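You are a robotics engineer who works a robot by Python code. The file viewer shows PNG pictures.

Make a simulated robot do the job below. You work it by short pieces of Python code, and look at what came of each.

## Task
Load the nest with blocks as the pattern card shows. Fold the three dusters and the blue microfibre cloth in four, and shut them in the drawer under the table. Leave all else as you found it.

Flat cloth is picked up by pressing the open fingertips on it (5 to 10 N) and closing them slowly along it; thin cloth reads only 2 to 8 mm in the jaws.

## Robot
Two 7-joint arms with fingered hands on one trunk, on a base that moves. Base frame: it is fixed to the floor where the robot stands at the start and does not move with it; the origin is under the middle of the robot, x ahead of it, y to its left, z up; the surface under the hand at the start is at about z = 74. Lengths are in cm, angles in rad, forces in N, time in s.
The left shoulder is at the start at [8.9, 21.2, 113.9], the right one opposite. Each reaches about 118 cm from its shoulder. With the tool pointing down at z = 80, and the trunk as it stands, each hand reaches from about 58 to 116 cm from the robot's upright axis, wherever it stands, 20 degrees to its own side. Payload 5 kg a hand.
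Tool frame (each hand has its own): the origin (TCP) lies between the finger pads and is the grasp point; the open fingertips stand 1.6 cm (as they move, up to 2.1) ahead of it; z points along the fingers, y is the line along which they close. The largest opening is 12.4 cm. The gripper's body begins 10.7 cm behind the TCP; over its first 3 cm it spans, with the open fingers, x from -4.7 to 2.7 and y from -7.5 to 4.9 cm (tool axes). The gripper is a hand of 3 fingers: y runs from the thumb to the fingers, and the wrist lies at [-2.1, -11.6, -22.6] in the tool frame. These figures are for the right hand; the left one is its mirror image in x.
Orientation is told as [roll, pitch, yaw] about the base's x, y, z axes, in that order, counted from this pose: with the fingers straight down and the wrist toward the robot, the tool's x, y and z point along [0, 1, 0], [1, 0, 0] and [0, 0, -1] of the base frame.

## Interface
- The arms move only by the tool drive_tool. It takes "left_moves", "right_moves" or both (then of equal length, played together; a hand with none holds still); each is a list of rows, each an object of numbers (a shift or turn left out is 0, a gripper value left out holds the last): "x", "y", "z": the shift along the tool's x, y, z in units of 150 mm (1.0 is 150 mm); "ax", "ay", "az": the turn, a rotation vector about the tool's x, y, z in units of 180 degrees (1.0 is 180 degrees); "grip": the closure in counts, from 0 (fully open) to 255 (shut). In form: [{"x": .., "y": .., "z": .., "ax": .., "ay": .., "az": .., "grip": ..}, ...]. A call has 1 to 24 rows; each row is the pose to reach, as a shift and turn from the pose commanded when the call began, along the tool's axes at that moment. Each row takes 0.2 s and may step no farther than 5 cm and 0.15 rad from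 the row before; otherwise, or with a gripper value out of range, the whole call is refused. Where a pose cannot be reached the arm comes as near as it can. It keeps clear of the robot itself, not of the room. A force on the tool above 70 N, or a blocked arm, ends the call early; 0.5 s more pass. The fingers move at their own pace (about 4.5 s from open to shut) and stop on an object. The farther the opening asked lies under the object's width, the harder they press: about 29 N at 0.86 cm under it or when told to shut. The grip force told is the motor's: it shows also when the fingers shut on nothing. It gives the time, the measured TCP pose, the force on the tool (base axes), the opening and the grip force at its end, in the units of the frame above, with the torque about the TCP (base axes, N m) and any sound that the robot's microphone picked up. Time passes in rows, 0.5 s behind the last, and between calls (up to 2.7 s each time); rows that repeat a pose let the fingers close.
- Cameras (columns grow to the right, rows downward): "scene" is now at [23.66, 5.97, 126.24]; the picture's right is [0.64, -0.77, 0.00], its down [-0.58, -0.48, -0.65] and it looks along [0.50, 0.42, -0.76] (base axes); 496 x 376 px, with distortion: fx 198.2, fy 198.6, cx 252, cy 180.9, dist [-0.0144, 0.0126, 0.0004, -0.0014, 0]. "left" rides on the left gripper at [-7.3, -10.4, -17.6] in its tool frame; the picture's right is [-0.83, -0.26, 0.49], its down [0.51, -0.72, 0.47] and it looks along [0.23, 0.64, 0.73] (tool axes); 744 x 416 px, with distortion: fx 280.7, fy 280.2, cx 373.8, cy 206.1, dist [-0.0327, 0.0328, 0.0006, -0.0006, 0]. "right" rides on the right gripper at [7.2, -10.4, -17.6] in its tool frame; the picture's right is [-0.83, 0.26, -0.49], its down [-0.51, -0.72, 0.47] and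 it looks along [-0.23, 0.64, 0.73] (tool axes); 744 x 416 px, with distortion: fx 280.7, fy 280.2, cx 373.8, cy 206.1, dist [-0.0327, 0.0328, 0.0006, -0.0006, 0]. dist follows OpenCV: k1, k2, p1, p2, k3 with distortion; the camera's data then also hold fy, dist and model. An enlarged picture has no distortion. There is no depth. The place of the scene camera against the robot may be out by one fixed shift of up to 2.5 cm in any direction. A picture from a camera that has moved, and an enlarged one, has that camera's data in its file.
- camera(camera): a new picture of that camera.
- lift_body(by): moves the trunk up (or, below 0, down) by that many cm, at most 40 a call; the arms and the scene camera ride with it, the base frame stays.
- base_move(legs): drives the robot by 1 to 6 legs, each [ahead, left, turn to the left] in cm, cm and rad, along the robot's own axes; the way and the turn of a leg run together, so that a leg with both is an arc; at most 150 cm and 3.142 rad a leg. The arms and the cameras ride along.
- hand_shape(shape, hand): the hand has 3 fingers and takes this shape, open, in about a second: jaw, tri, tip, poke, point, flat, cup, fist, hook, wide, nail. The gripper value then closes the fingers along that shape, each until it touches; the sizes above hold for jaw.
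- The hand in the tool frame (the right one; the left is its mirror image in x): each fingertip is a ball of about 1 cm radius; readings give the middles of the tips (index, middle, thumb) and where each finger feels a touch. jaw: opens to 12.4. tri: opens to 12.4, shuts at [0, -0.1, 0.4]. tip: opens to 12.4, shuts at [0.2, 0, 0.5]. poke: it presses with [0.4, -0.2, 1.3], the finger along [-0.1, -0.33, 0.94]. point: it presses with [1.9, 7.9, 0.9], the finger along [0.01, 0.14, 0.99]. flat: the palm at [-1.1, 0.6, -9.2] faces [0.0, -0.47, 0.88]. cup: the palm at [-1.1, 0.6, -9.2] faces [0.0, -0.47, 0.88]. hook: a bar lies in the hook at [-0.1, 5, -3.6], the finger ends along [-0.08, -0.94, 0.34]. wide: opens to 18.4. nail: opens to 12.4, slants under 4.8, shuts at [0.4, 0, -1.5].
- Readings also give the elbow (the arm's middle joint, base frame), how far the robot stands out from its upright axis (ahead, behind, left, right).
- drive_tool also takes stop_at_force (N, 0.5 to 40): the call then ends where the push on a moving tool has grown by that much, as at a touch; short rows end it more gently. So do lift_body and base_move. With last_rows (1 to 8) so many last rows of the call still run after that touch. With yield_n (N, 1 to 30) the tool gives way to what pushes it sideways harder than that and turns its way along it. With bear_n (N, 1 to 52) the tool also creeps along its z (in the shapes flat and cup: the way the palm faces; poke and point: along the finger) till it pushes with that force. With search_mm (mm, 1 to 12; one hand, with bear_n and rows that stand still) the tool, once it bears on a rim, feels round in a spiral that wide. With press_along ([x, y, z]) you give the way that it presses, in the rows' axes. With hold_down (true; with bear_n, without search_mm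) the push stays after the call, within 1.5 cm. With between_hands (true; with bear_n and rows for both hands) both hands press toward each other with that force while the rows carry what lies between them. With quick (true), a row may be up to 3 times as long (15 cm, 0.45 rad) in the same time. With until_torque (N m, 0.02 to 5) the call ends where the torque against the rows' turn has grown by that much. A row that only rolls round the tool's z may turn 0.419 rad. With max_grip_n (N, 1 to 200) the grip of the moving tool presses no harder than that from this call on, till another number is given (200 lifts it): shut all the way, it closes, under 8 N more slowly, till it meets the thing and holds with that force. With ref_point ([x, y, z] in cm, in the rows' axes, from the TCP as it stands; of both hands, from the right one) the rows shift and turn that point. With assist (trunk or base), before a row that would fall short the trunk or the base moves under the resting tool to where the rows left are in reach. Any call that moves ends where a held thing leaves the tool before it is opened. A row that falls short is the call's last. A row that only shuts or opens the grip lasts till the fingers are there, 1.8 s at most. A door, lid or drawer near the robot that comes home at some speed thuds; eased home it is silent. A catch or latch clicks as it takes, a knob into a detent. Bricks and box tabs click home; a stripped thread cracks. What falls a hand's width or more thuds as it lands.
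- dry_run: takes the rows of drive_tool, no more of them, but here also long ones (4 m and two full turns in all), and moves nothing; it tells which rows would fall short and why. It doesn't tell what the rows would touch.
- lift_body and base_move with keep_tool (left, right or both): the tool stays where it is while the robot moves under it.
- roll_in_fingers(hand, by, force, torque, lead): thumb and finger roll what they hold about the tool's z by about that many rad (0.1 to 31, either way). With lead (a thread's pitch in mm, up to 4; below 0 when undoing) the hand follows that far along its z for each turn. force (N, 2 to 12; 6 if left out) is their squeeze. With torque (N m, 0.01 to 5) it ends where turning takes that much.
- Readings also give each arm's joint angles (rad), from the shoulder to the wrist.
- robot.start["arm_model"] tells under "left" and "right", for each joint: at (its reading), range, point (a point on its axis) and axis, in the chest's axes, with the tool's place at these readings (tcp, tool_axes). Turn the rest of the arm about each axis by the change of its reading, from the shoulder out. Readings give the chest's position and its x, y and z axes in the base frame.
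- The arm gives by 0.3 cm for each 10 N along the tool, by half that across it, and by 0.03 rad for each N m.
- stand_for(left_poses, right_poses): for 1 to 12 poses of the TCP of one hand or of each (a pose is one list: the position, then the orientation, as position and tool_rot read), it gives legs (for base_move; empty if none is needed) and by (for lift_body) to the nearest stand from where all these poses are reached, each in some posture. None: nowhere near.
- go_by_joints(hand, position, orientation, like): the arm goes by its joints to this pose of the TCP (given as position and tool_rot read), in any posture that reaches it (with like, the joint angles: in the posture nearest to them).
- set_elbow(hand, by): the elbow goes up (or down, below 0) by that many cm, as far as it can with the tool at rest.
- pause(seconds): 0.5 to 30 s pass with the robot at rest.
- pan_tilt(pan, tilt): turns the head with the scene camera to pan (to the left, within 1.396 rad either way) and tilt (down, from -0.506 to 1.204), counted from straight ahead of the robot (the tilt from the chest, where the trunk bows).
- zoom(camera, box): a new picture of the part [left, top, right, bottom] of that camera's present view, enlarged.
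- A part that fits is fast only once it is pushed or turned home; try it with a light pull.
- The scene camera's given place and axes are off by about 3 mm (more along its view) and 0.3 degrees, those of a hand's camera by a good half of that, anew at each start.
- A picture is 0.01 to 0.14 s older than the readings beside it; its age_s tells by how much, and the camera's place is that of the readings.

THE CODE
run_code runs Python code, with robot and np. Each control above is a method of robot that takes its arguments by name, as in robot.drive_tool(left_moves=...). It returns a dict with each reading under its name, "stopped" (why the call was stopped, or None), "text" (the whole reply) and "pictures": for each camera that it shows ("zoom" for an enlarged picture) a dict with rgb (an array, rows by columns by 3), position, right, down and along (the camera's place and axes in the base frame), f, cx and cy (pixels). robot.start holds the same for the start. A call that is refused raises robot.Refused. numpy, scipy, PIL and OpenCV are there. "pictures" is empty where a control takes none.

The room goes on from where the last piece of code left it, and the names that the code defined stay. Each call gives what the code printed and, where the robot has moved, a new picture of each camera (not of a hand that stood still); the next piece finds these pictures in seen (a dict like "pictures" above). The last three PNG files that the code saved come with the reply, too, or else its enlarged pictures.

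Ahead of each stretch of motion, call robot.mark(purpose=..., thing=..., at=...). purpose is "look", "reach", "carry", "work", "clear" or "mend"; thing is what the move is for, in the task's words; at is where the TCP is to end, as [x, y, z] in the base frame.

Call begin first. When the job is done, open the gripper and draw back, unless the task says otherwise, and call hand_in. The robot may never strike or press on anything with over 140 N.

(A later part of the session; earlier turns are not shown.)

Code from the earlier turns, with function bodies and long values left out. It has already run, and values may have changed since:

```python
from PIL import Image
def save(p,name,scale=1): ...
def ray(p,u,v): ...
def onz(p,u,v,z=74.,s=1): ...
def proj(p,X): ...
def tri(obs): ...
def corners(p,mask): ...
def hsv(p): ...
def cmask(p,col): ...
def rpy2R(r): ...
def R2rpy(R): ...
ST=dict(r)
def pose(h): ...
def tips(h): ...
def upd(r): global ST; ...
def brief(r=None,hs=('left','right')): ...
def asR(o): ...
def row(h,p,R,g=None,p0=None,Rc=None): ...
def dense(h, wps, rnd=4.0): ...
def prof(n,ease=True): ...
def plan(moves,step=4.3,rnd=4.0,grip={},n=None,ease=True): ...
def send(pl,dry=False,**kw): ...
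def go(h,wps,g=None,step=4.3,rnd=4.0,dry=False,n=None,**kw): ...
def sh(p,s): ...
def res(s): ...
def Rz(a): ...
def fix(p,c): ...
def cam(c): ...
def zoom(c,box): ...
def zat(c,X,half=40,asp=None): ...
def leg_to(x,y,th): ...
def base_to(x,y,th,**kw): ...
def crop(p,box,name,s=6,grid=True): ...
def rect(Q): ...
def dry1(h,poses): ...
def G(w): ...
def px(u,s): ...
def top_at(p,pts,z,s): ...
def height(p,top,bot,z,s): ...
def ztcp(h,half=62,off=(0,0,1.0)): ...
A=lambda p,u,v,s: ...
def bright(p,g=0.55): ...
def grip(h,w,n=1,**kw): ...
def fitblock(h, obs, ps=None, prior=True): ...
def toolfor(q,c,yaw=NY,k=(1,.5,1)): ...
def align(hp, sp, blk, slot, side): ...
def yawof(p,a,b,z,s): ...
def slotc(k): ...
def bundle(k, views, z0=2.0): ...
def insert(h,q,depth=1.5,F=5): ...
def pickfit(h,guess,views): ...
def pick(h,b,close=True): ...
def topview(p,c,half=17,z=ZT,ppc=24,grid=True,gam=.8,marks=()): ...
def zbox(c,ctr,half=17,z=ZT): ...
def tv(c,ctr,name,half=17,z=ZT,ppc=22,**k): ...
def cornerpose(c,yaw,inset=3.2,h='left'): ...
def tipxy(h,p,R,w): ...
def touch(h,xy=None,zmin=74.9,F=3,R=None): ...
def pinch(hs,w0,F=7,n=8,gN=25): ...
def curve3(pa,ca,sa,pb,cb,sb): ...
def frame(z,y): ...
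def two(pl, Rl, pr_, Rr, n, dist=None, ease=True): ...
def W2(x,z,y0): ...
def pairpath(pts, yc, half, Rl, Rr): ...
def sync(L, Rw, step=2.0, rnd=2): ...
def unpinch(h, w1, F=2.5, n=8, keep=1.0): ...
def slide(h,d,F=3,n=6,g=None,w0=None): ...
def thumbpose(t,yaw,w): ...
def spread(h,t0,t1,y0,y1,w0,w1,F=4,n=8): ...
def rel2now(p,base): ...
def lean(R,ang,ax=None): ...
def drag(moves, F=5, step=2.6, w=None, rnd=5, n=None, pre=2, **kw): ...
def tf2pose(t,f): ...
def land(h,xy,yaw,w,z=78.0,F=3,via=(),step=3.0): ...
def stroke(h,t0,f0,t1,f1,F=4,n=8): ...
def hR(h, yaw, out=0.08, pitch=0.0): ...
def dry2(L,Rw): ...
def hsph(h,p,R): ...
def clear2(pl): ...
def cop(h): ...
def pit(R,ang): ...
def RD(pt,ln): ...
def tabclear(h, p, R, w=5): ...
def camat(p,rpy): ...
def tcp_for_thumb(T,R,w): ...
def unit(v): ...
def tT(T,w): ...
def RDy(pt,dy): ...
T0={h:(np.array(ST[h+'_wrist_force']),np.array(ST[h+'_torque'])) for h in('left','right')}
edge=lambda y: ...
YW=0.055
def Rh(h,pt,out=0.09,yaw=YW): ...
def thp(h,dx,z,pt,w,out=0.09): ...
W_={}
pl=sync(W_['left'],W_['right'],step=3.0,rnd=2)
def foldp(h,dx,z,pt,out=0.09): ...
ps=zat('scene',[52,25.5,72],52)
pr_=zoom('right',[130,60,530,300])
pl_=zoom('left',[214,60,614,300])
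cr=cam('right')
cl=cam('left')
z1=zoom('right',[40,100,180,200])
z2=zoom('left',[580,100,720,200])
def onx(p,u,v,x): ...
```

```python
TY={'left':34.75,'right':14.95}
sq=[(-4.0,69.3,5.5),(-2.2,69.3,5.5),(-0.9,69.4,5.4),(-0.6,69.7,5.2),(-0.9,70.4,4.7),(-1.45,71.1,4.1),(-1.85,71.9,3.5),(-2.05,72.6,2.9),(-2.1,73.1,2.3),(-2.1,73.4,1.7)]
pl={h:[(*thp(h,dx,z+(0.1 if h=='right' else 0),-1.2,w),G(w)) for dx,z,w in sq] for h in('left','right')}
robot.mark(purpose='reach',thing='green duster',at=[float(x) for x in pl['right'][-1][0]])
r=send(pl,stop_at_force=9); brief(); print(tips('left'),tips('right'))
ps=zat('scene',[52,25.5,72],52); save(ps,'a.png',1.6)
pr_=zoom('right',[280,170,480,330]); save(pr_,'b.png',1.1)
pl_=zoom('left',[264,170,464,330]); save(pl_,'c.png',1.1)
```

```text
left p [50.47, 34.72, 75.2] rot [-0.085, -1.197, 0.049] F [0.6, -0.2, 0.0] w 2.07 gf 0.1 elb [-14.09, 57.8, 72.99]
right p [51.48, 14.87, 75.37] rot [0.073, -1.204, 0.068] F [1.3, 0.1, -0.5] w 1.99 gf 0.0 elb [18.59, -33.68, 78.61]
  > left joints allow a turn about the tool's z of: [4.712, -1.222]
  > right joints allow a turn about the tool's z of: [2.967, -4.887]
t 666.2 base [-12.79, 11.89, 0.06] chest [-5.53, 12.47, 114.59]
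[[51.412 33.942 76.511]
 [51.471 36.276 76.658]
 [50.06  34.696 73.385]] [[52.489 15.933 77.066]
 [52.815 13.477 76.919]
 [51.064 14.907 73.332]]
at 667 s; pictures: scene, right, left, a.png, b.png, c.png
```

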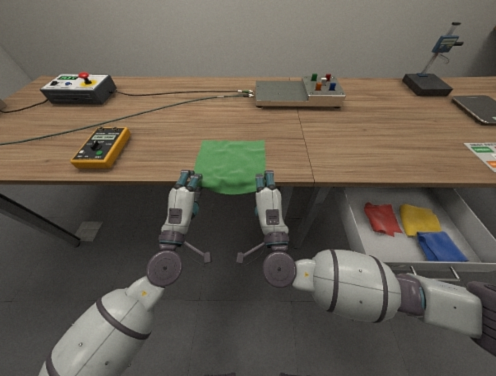

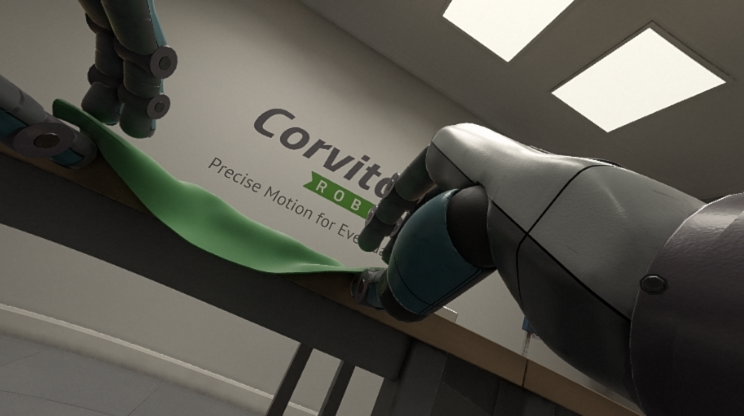

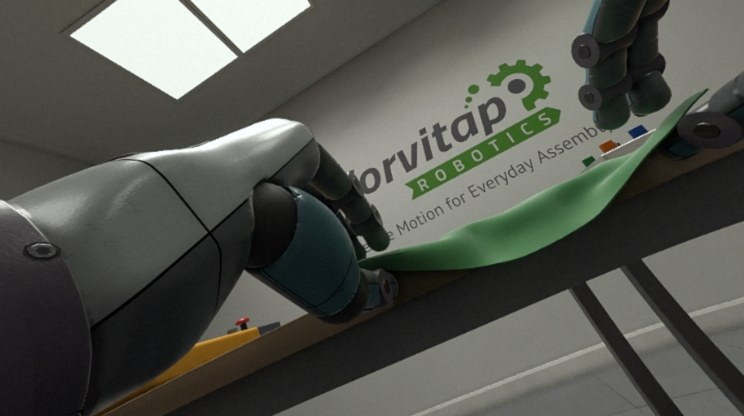

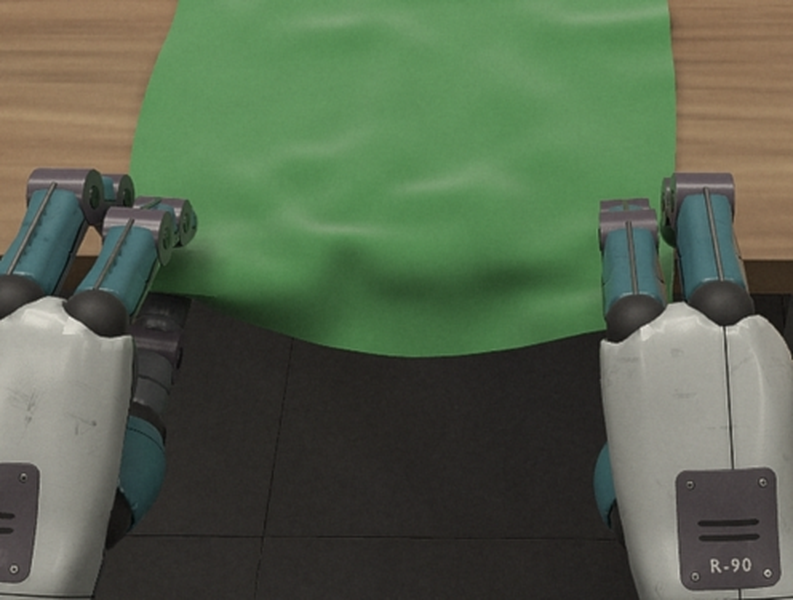

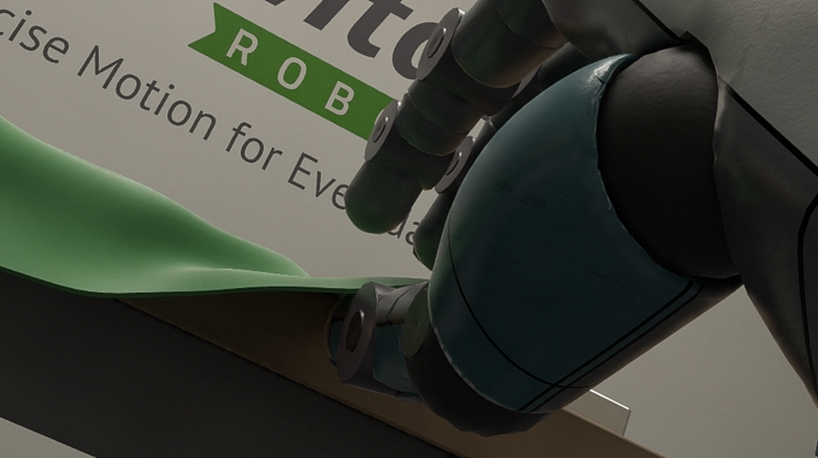

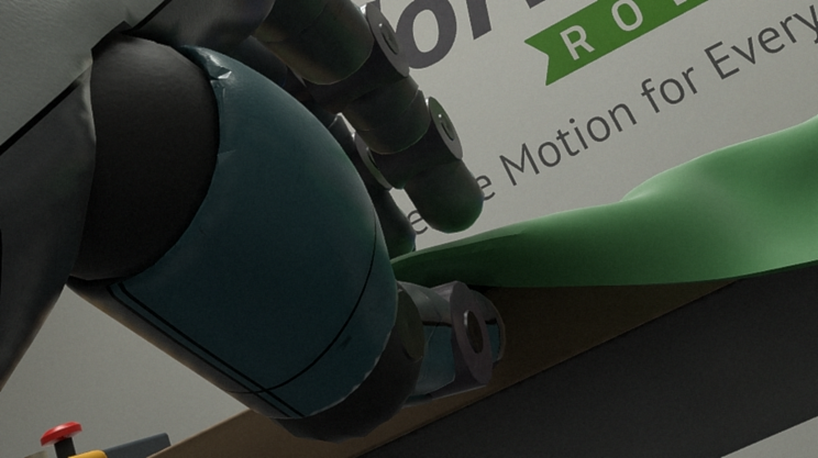

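```python
z1=zoom('right',[20,70,200,200]); z2=zoom('left',[560,60,740,190])
Image.fromarray(np.vstack([np.clip(z1['rgb']*1.7,0,255).astype('uint8'),np.clip(z2['rgb']*1.7,0,255).astype('uint8')])).save('a.png')
z3=zat('scene',[50,34.5,74.5],14); save(z3,'b.png',1.3)
```

```text
at 667 s; pictures: a.png, b.png
```

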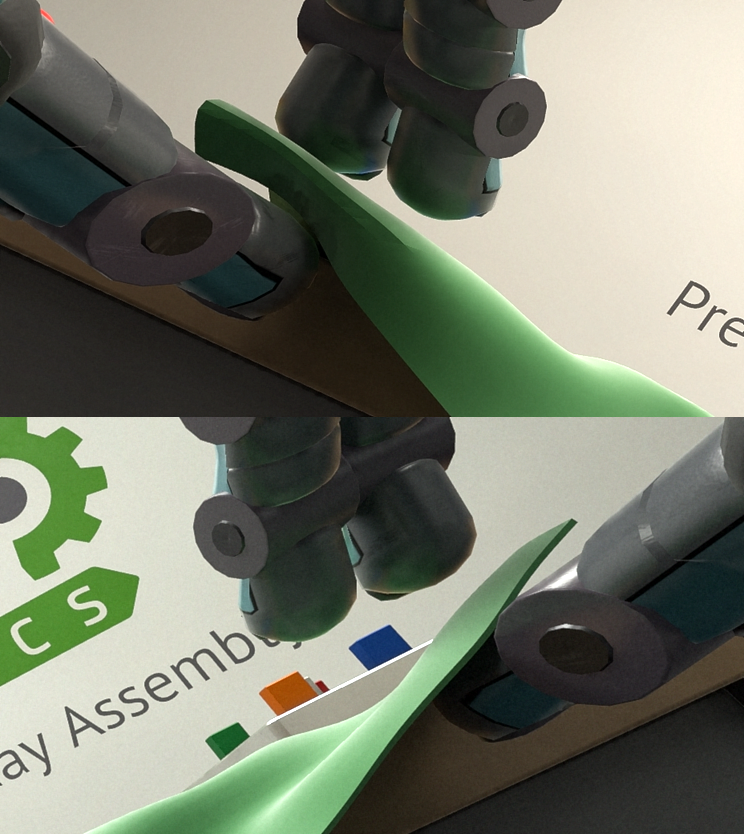

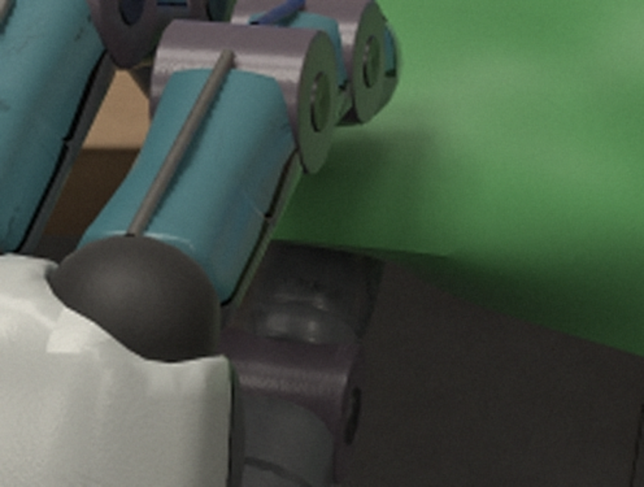

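```python
robot.mark(purpose='work',thing='green duster',at=[53.2,15,78.5])
sq=[(-2.05,73.5,1.2),(-2.0,73.6,0.6),(-1.95,73.7,0.2),(-1.95,73.7,0.2),(-1.95,73.7,0.2),(-1.95,73.7,0.2)]
pl={h:[(*thp(h,dx+(0.2 if h=='left' else -0.1),z+0.05,-1.2,w),255) for dx,z,w in sq] for h in('left','right')}
r=send(pl,max_grip_n=12); brief(); print(tips('left'),tips('right'))
z1=zoom('right',[20,70,200,200]); z2=zoom('left',[560,60,740,190])
Image.fromarray(np.vstack([np.clip(z1['rgb']*1.7,0,255).astype('uint8'),np.clip(z2['rgb']*1.7,0,255).astype('uint8')])).save('a.png')
```

```text
left p [50.47, 34.73, 75.0] rot [-0.108, -1.197, 0.071] F [0.2, -0.3, 0.7] w 0.0 gf 12.3 elb [-14.09, 57.8, 72.99]
right p [51.2, 14.85, 74.95] rot [0.098, -1.196, 0.045] F [1.1, -0.1, -0.3] w 0.0 gf 11.9 elb [18.59, -33.71, 78.7]
  > left_mean force: [0.18, -0.34, 0.39]
  > right_mean force: [1.1, -0.04, -0.23]
  > left joints allow a turn about the tool's z of: [4.712, -1.222]
  > right joints allow a turn about the tool's z of: [2.967, -4.887]
t 668.2 base [-12.79, 11.89, 0.06] chest [-5.54, 12.48, 114.65]
[[51.178 33.836 75.21 ]
 [51.017 36.274 74.958]
 [50.454 34.713 73.804]] [[51.823 15.88  75.353]
 [52.1   13.413 75.084]
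 [51.351 14.784 73.989]]
at 669 s; pictures: scene, right, left, a.png
```

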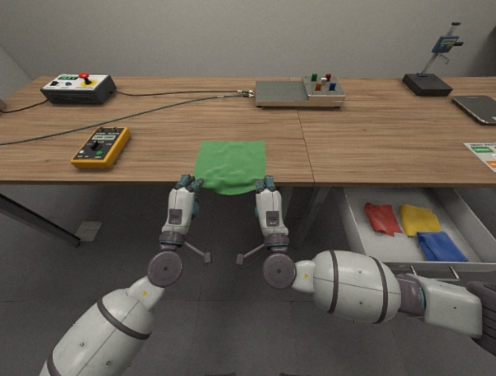

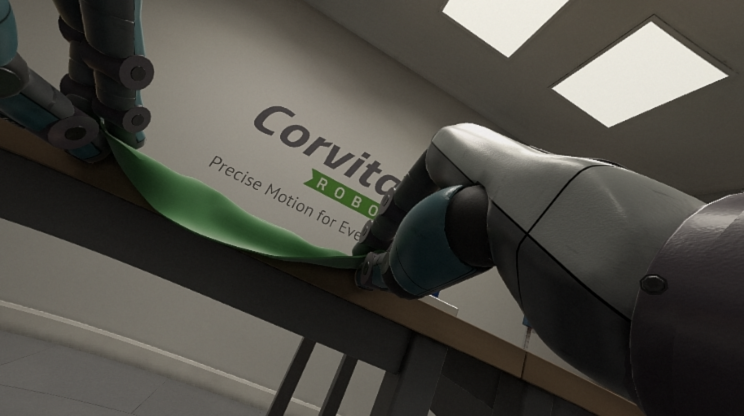

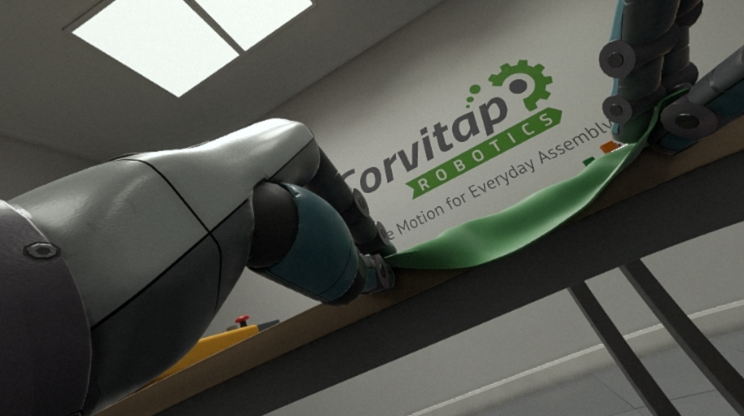

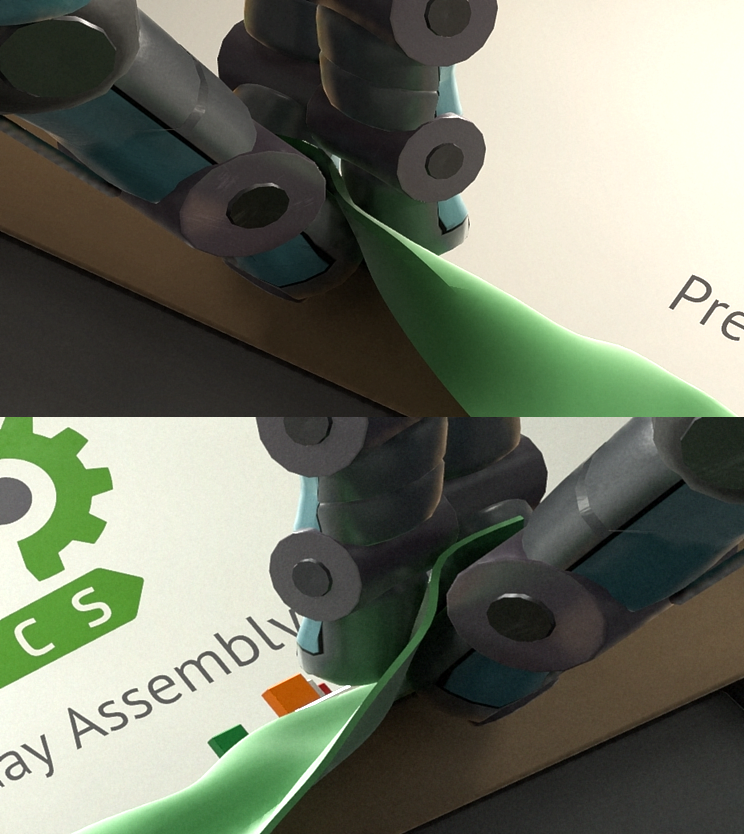

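```python
def fp(h,dx,z,pt,sp=0.0):
    p,R=foldp(h,dx+(0.25 if h=='right' else 0)*min(1,max(0,dx/8)),z,pt); return (p+[0,sp*(1 if h=='left' else -0.6),0],R)
arc=[(-0.4,79,-0.95,0.1),(3,82.3,-0.6,0.25),(8.2,83.6,-0.15,0.35),(12.8,82.4,0.2,0.35),(16.0,79.8,0.4,0.35)]
pl=sync([fp('left',*a) for a in arc],[fp('right',*a) for a in arc],step=2.2,rnd=1.5)
print(len(pl['left']),clear2(pl).min())
robot.mark(purpose='work',thing='green duster',at=[float(x) for x in pl['right'][-1][0]])
r=send(pl); brief()
tv('scene',(65,26),'a.png',half=17,ppc=26)
save(cam('right'),'b.png',1.3); save(cam('left'),'c.png',1.3)
```

```text
15 3.1
left p [68.19, 35.97, 79.89] rot [-0.084, 0.399, 0.054] F [0.5, 0.3, 0.2] w 0.0 gf 12.1 elb [28.6, 59.0, 90.69]
right p [69.52, 15.65, 79.81] rot [0.087, 0.401, 0.061] F [0.5, 0.6, -0.7] w 0.0 gf 12.1 elb [39.1, -20.1, 92.92]
  > left joints allow a turn about the tool's z of: [1.92, -2.269]
  > right joints allow a turn about the tool's z of: [1.92, -2.094]
t 672.3 base [-12.79, 11.89, 0.06] chest [-5.57, 12.47, 114.69]
at 674 s; pictures: scene, right, left, a.png, b.png, c.png
```

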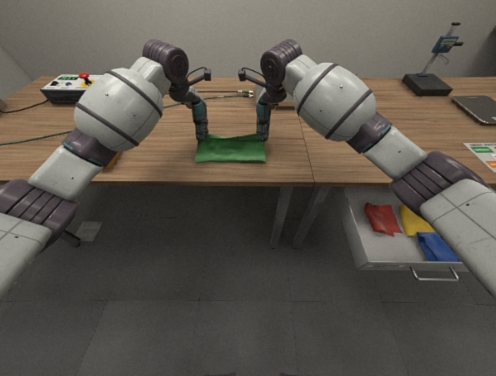

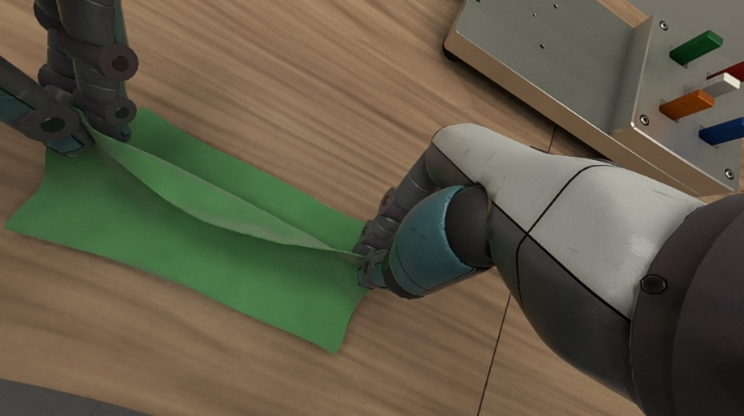

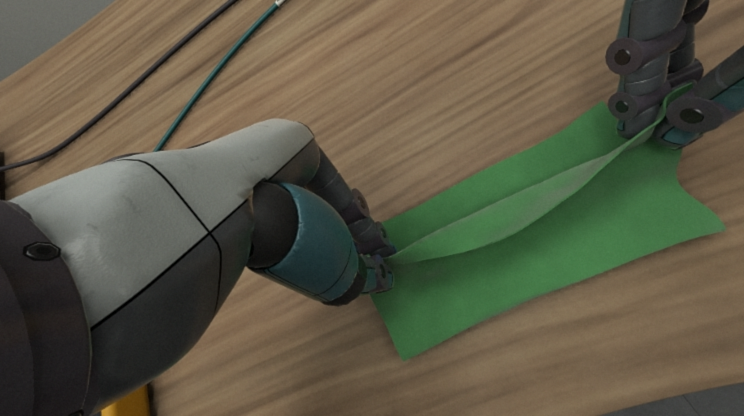

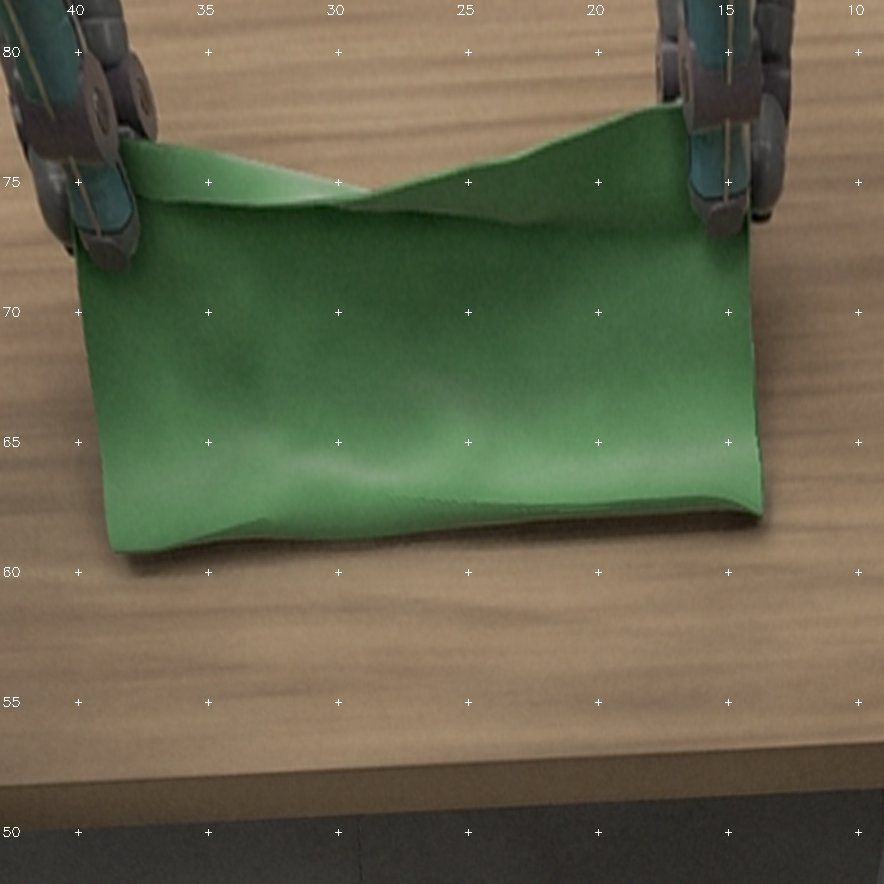

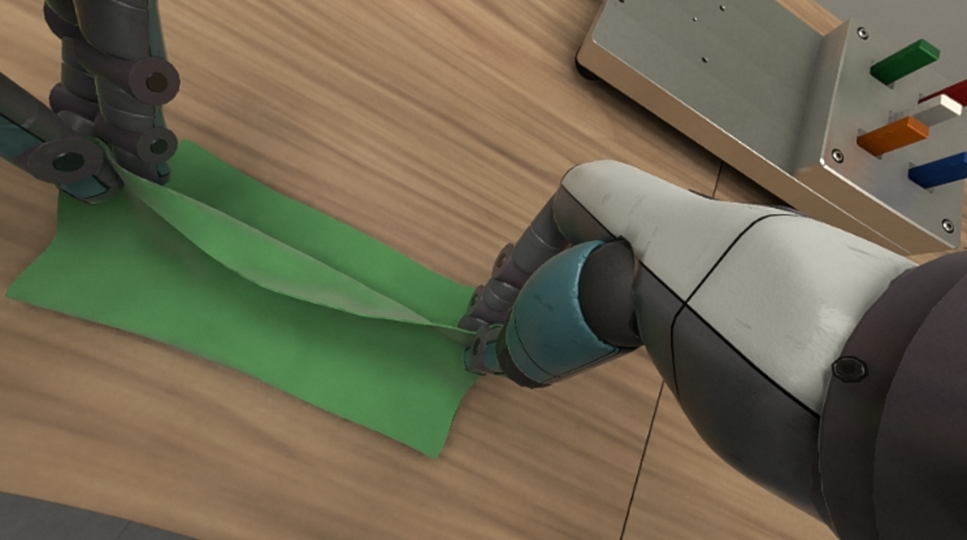

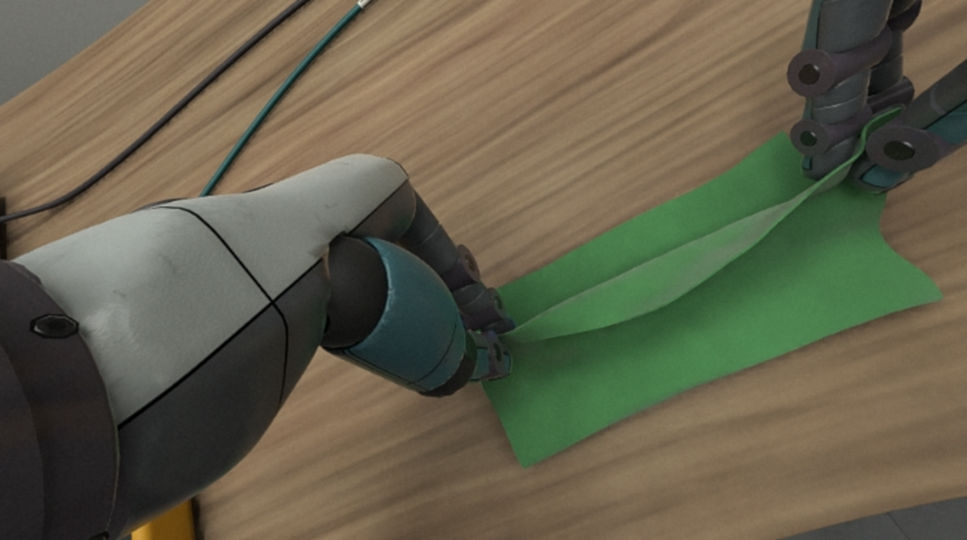

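```python
cr=cam('right'); cl=cam('left'); ps=zat('scene',[65,26,75],44); save(ps,'a.png',1.8)
print('far L by right cam',onz(cr,px(183,1.3),px(141,1.3),74.4),' far R by left cam',onz(cl,px(785,1.3),px(132,1.3),74.4))
print('fold L',tri([A(cr,6,294,1.3),A(cl,524,466,1.3)]),'fold R',tri([A(cr,436,457,1.3),A(cl,941,298,1.3)]))
for z in(74.8,75.2): print(z,onz(cl,px(524,1.3),px(466,1.3),z),onz(cr,px(436,1.3),px(457,1.3),z))
```

```text
far L by right cam [71.801 38.489 74.4  ]  far R by left cam [73.917 13.433 74.4  ]
fold L (array([60.612, 37.506, 76.289]), [0.06716790295582693, 0.06716790295582992]) fold R (array([62.331, 14.602, 77.138]), [0.1857664428199749, 0.18576644281998525])
74.8 [60.36  37.956 74.8  ] [62.115 13.969 74.8  ]
75.2 [60.446 37.836 75.2  ] [62.184 14.079 75.2  ]
at 678 s; pictures: a.png
```

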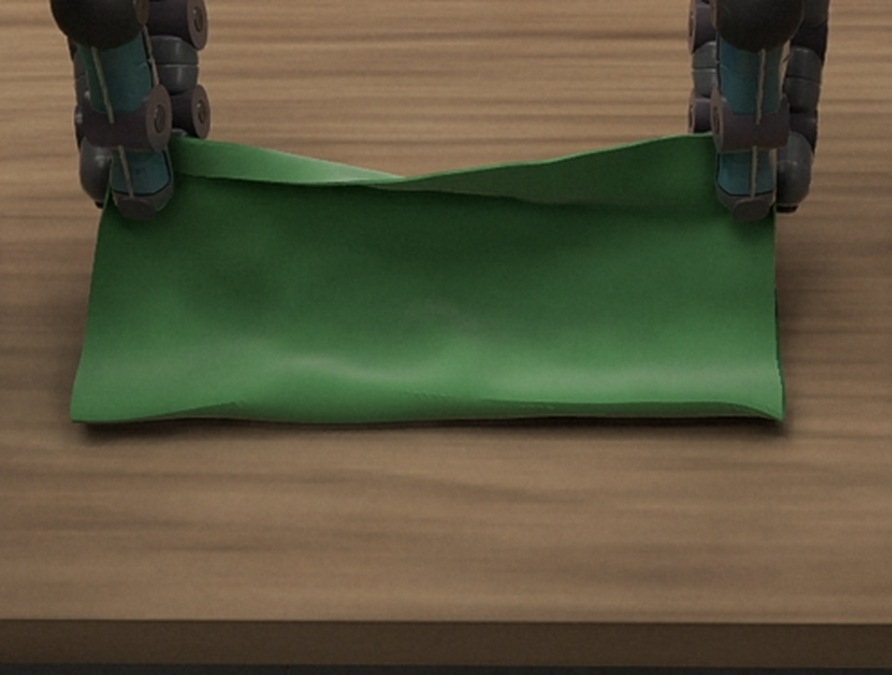

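```python
END={'left':np.array([69.4,36.15,77.3]),'right':np.array([70.75,15.65,77.3])}
robot.mark(purpose='work',thing='green duster',at=[float(x) for x in END['right']])
pl=sync([(pose('left')[0]+[0.8,0.1,-1.2],Rh('left',0.46)),(END['left'],Rh('left',0.52))],[(pose('right')[0]+[0.8,0,-1.2],Rh('right',0.46)),(END['right'],Rh('right',0.52))],step=1.2,rnd=0.6)
r=send(pl); brief()
save(cam('right'),'b.png',1.3)
if not r['stopped']:
    sq=[(0,0,0.52,1.3),(0,0,0.48,1.3),(0.1,-0.1,0.42,1.8),(0.4,-0.25,0.34,2.4),(0.9,-0.45,0.26,3.0),(1.6,-0.7,0.18,3.5),(2.5,-0.9,0.1,4.0),(3.5,-1.0,0.05,4.5),(4.5,-0.8,0.02,5.0)]
    pl={}
    for h in END:
        t0=END[h]+Rh(h,0.52)@np.array([0,-1.05,0.35]); pl[h]=[]
        for i,(dx,dz,pt,w) in enumerate(sq):
            R=Rh(h,pt); we=[0.3,0.9][i] if i<2 else w-0.3
            pl[h].append((tcp_for_thumb(t0+[dx,dx*YW,dz],R,we),R,G(w)))
    robot.mark(purpose='clear',thing='green duster',at=[float(x) for x in pl['right'][-1][0]])
    r=send(pl); brief(); print(tips('left'),tips('right'))
tv('scene',(67,26),'a.png',half=17,ppc=26)
save(cam('left'),'c.png',1.3)
```

```text
left p [69.39, 36.12, 77.25] rot [-0.098, 0.515, 0.056] F [0.1, -0.5, 0.2] w 0.0 gf 11.9 elb [30.4, 56.82, 91.01]
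right p [70.68, 15.72, 77.28] rot [0.092, 0.518, 0.052] F [0.9, 0.1, -0.4] w 0.0 gf 12.0 elb [39.81, -17.49, 93.09]
  > left joints allow a turn about the tool's z of: [1.745, -1.92]
  > right joints allow a turn about the tool's z of: [1.571, -1.745]
t 678.7 base [-12.79, 11.9, 0.06] chest [-5.54, 12.47, 114.69]
left p [76.27, 36.52, 77.06] rot [-0.083, 0.026, 0.056] F [-0.1, -0.4, 0.1] w 4.25 gf 0.1 elb [26.8, 59.21, 88.41]
right p [77.62, 16.01, 77.02] rot [0.087, 0.023, 0.057] F [0.7, 0.3, 0.0] w 4.21 gf 0.1 elb [37.82, -21.08, 91.1]
  > left joints allow a turn about the tool's z of: [2.094, -2.618]
  > right joints allow a turn about the tool's z of: [2.094, -2.094]
t 681.2 base [-12.79, 11.89, 0.06] chest [-5.55, 12.47, 114.64]
[[79.564 35.786 76.56 ]
 [79.401 38.228 76.307]
 [72.957 36.373 76.882]] [[80.671 17.118 76.498]
 [80.945 14.68  76.271]
 [74.35  15.778 76.7  ]]
at 681 s; pictures: scene, right, left, b.png, a.png, c.png
```

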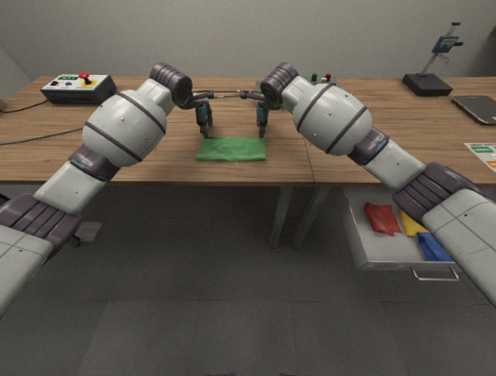

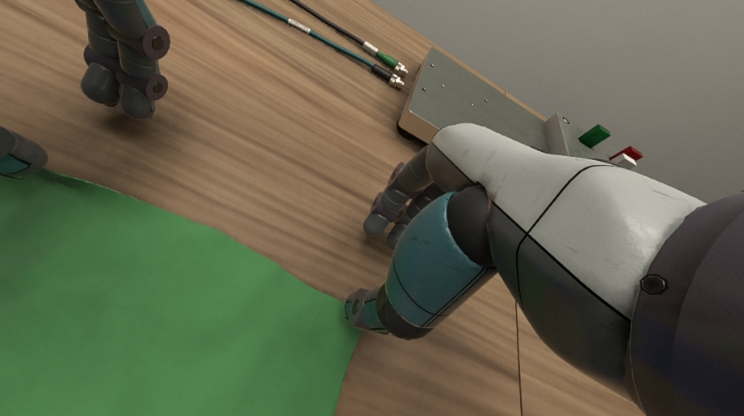

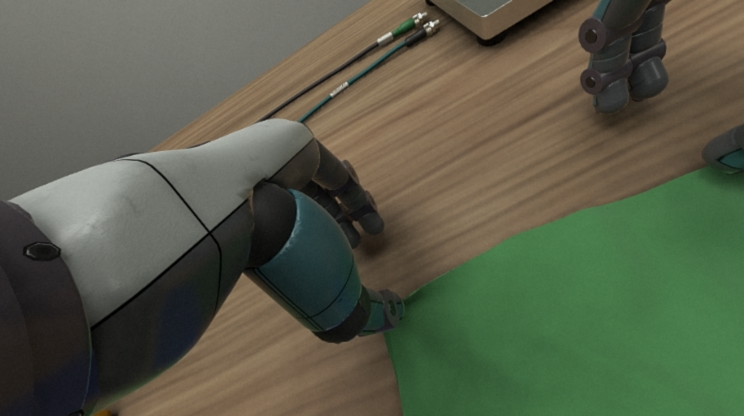

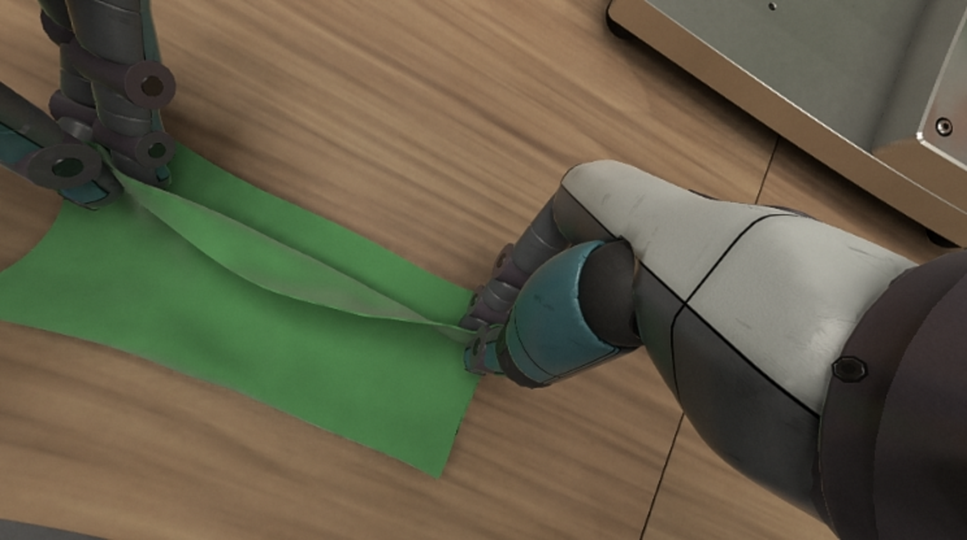

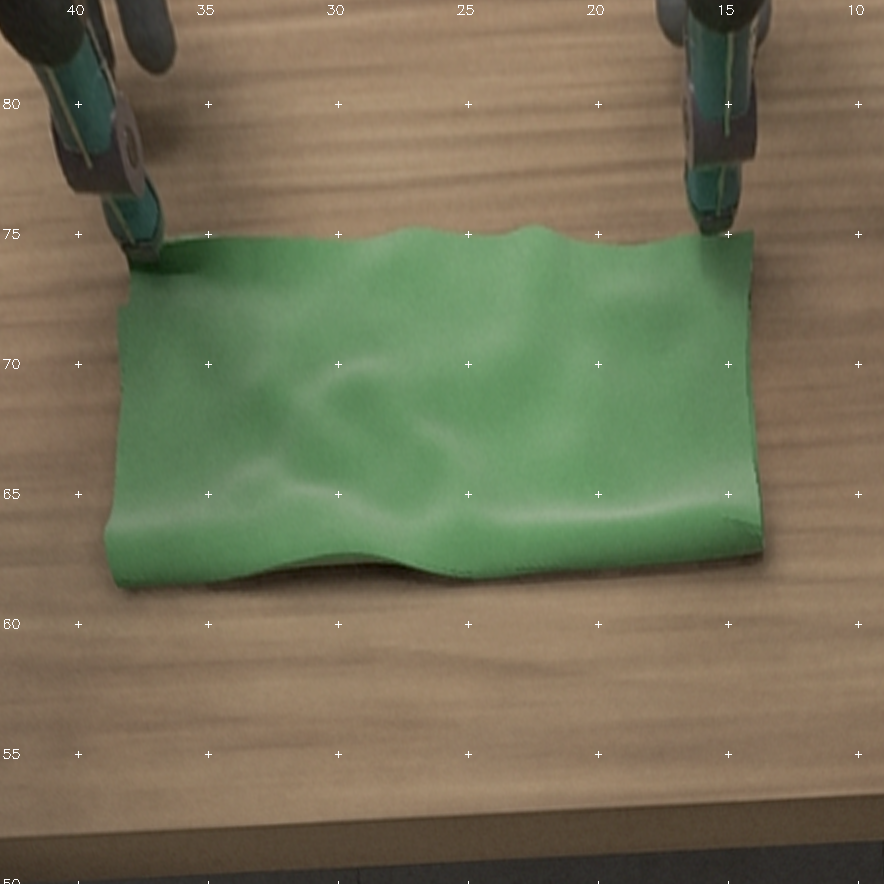

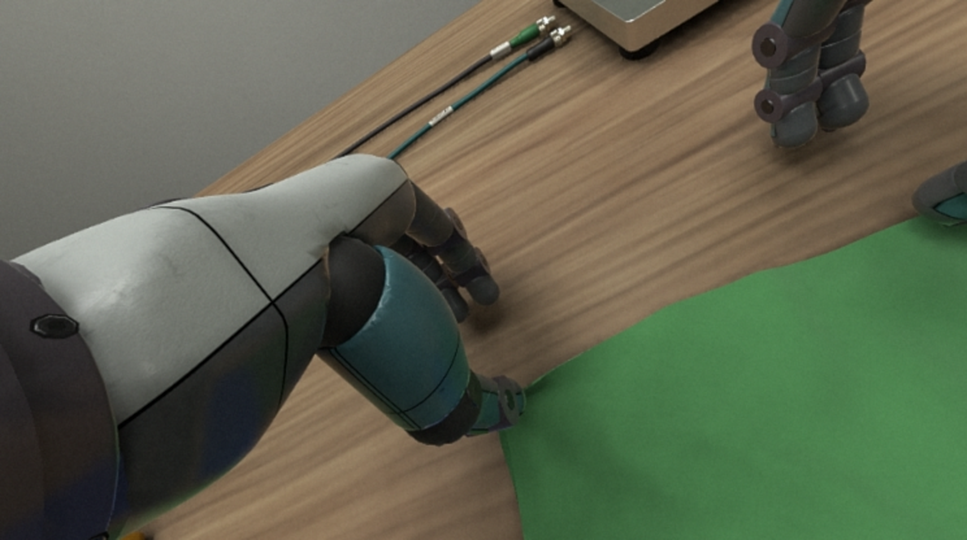

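```python
pL,RL=pose('left'); pR,RR=pose('right')
RS=rpy2R([0,-0.02,1.61])
L=[(pL+[0,0.5,3],RL),([70,44,85],hR('left',0.0,0.06,0)),([57,50,88],hR('left',-0.05,0.0,0))]
Rw=[(pR+[-0.5,0,3],Rz(0.12)@RR),([73,19,82],hR('right',0.85,0.04,0)),([68.3,25.9,79.0],RS)]
pl=sync(L,Rw,step=3.5,rnd=2.5)
pl['right']=[(a,b,G(11.4)) for a,b,c in pl['right']]
print(len(pl['left']),clear2(pl)); r=send(pl,dry=True)
print(dry1('right',[Rw[1],Rw[2],([68.3,25.9,76],RS),([65,22,76],[0,0,0.8]),([61.5,17.4,76],[0,0,0.055])]))
```

```text
14 [ 4.6  6.2  8.3 10.4 12.5 14.7 15.4 15.2 14.9 14.8 14.8 15.  15.2 15.4]
every row is in reach
left fingertips at the last pose, as now bent (base frame): [[60.3, 49.0, 87.3], [60.4, 51.5, 87.3], [53.5, 50.2, 87.5]]
right fingertips at the last pose, as now bent (base frame): [[67.3, 29.3, 78.6], [69.8, 29.4, 78.6], [68.5, 22.4, 78.5]]
every row is in reach
at 681 s; pictures: scene
```

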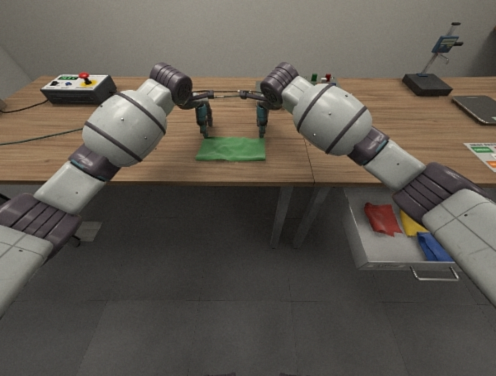

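```python
robot.mark(purpose='reach',thing='green duster',at=[68.3,25.9,76.0])
r=send(pl); brief()
T0['right']=(np.array(ST['right_wrist_force']),np.array(ST['right_torque']))
tv('left',(67,26),'a.png',half=17,ppc=26)
tv('scene',(67,26),'b.png',half=17,ppc=26)
print(tips('right'))
```

```text
left p [56.95, 50.05, 87.85] rot [-0.005, -0.002, -0.051] F [-0.3, 0.1, 0.2] w 4.99 gf 0.0 elb [10.31, 75.4, 95.4]
right p [68.3, 25.95, 79.02] rot [-0.005, -0.023, 1.608] F [0.8, 0.1, -0.4] w 11.43 gf 0.0 elb [40.11, -17.1, 93.62]
  > left joints allow a turn about the tool's z of: [3.491, -2.269]
  > right joints allow a turn about the tool's z of: [3.665, -2.094]
t 684.8 base [-12.79, 11.89, 0.06] chest [-5.53, 12.47, 114.65]
[[67.141 32.691 78.681]
 [69.686 32.604 78.76 ]
 [68.55  19.286 78.446]]
at 685 s; pictures: scene, right, left, a.png, b.png
```

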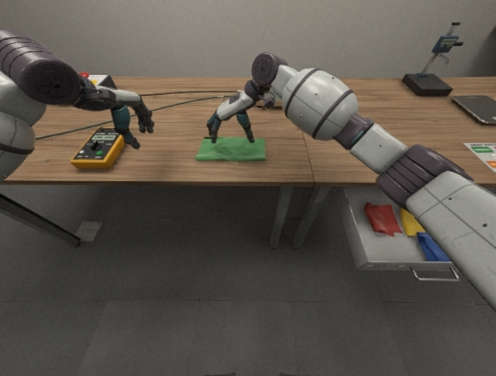

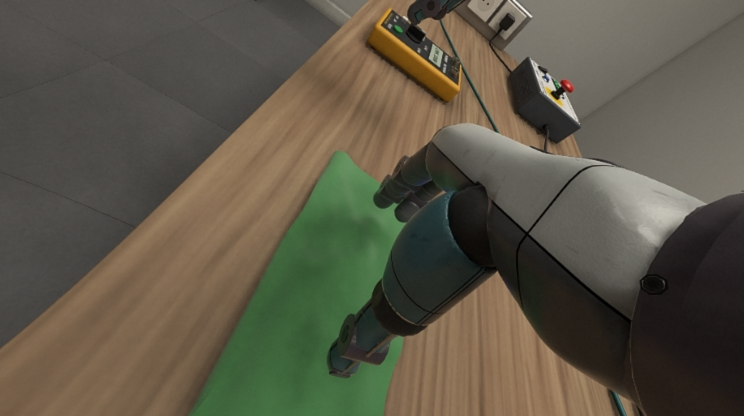

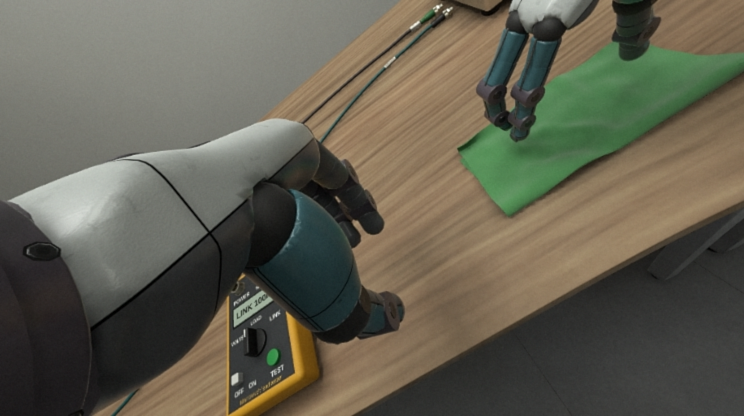

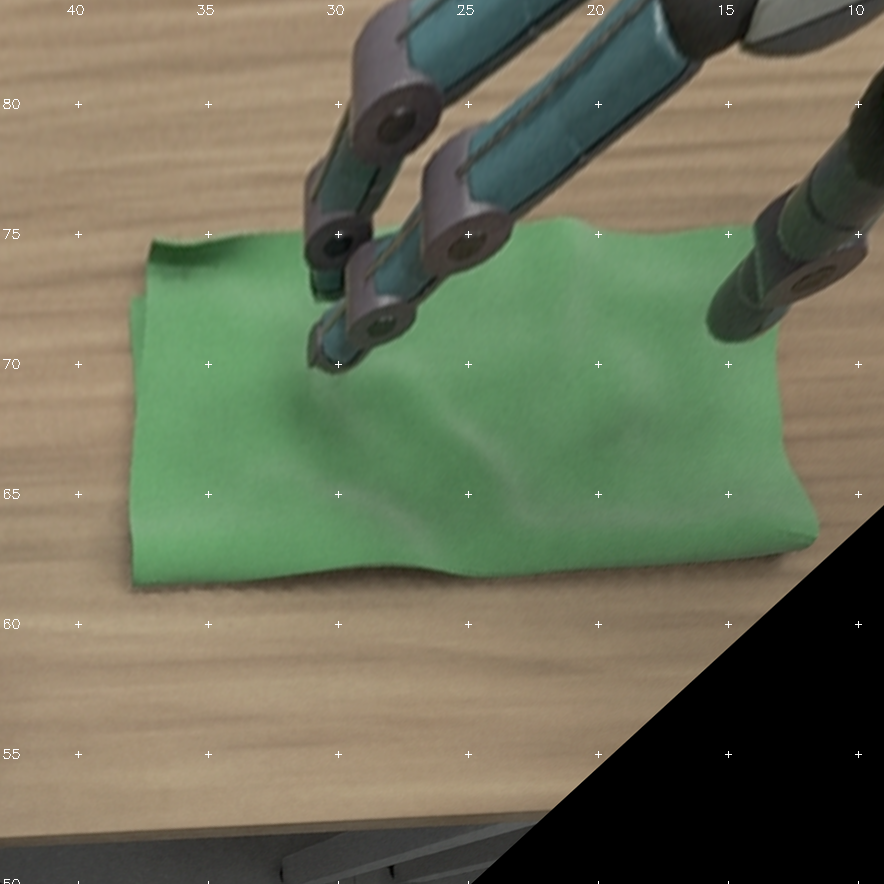

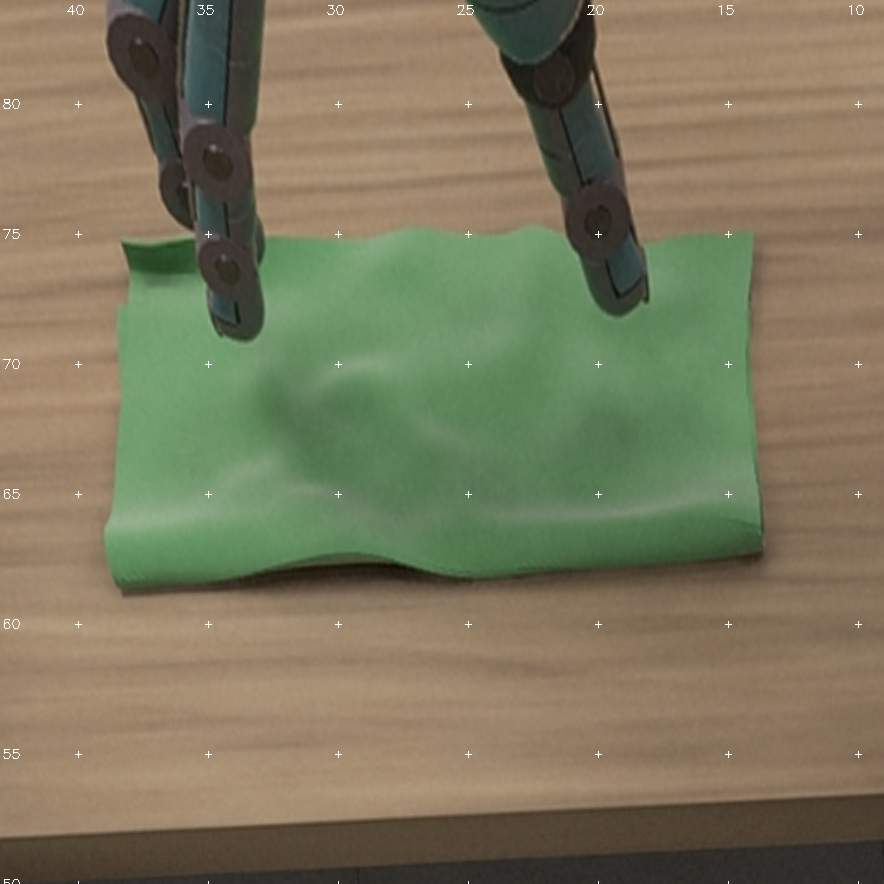

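```python
RS=rpy2R([0,-0.012,1.61])
r=touch('right',xy=np.array([68.1,25.9]),R=RS,zmin=75.0); print(r['stopped'])
p,R=pose('right')
r=upd(robot.drive_tool(right_moves=[dict()]*3,bear_n=4.5)); print(cop('right')); brief(hs=['right']); print(tips('right'))
```

```text
stopped in row 6 (right hand): the force on the tool changed by as much as was asked; the commanded pose now lies on the row's line, as far along as the tool got
(array([ 0.5, -0.2]), np.float64(4.2))
right p [68.12, 25.85, 75.77] rot [0.0, -0.014, 1.607] F [1.2, -0.1, 3.8] w 11.35 gf 0.0 elb [39.7, -16.99, 92.51]
  > left_mean force: [-0.11, -0.01, 0.14]
  > right_mean force: [1.09, 0.06, 2.53]
  > right joints allow a turn about the tool's z of: [3.665, -2.094]
t 687.9 base [-12.79, 11.89, 0.06] chest [-5.58, 12.45, 114.63]
[[66.965 32.589 75.375]
 [69.466 32.611 75.274]
 [68.376 19.069 75.405]]
at 688 s; pictures: scene, right
```

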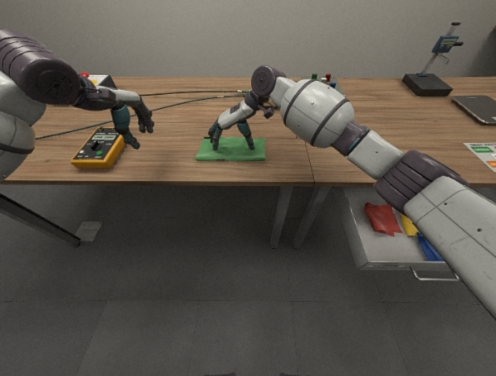

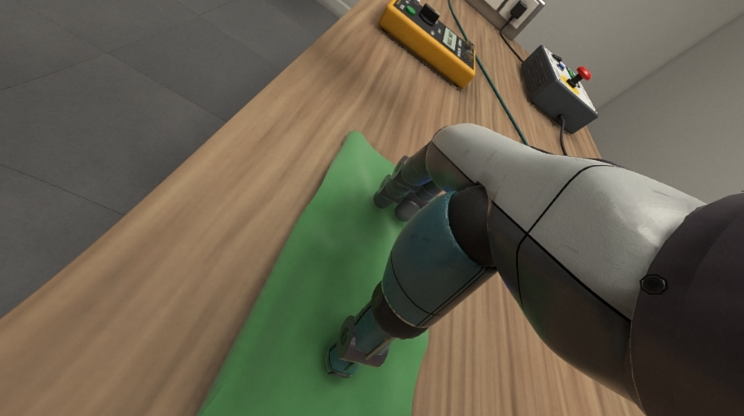

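```python
robot.mark(purpose='work',thing='green duster',at=[61.6,19,75.8])
r=drag({'right':[((67.4,23.3),1.0)]},F=4.5,n=7,rnd=0.5,pre=1); brief(hs=['right']); print(cop('right'))
tv('left',(67,24),'a.png',half=17,ppc=26)
tv('scene',(67,24),'b.png',half=17,ppc=26)
```

```text
right p [67.43, 23.33, 75.78] rot [-0.002, -0.018, 1.009] F [0.9, 1.1, 4.6] w 11.27 gf 0.1 elb [36.7, -22.81, 90.11]
  > right joints allow a turn about the tool's z of: [1.745, -2.793]
t 689.8 base [-12.79, 11.89, 0.06] chest [-5.58, 12.43, 114.63]
(array([2.4, 0. ]), np.float64(5.0))
at 690 s; pictures: scene, right, a.png, b.png
```

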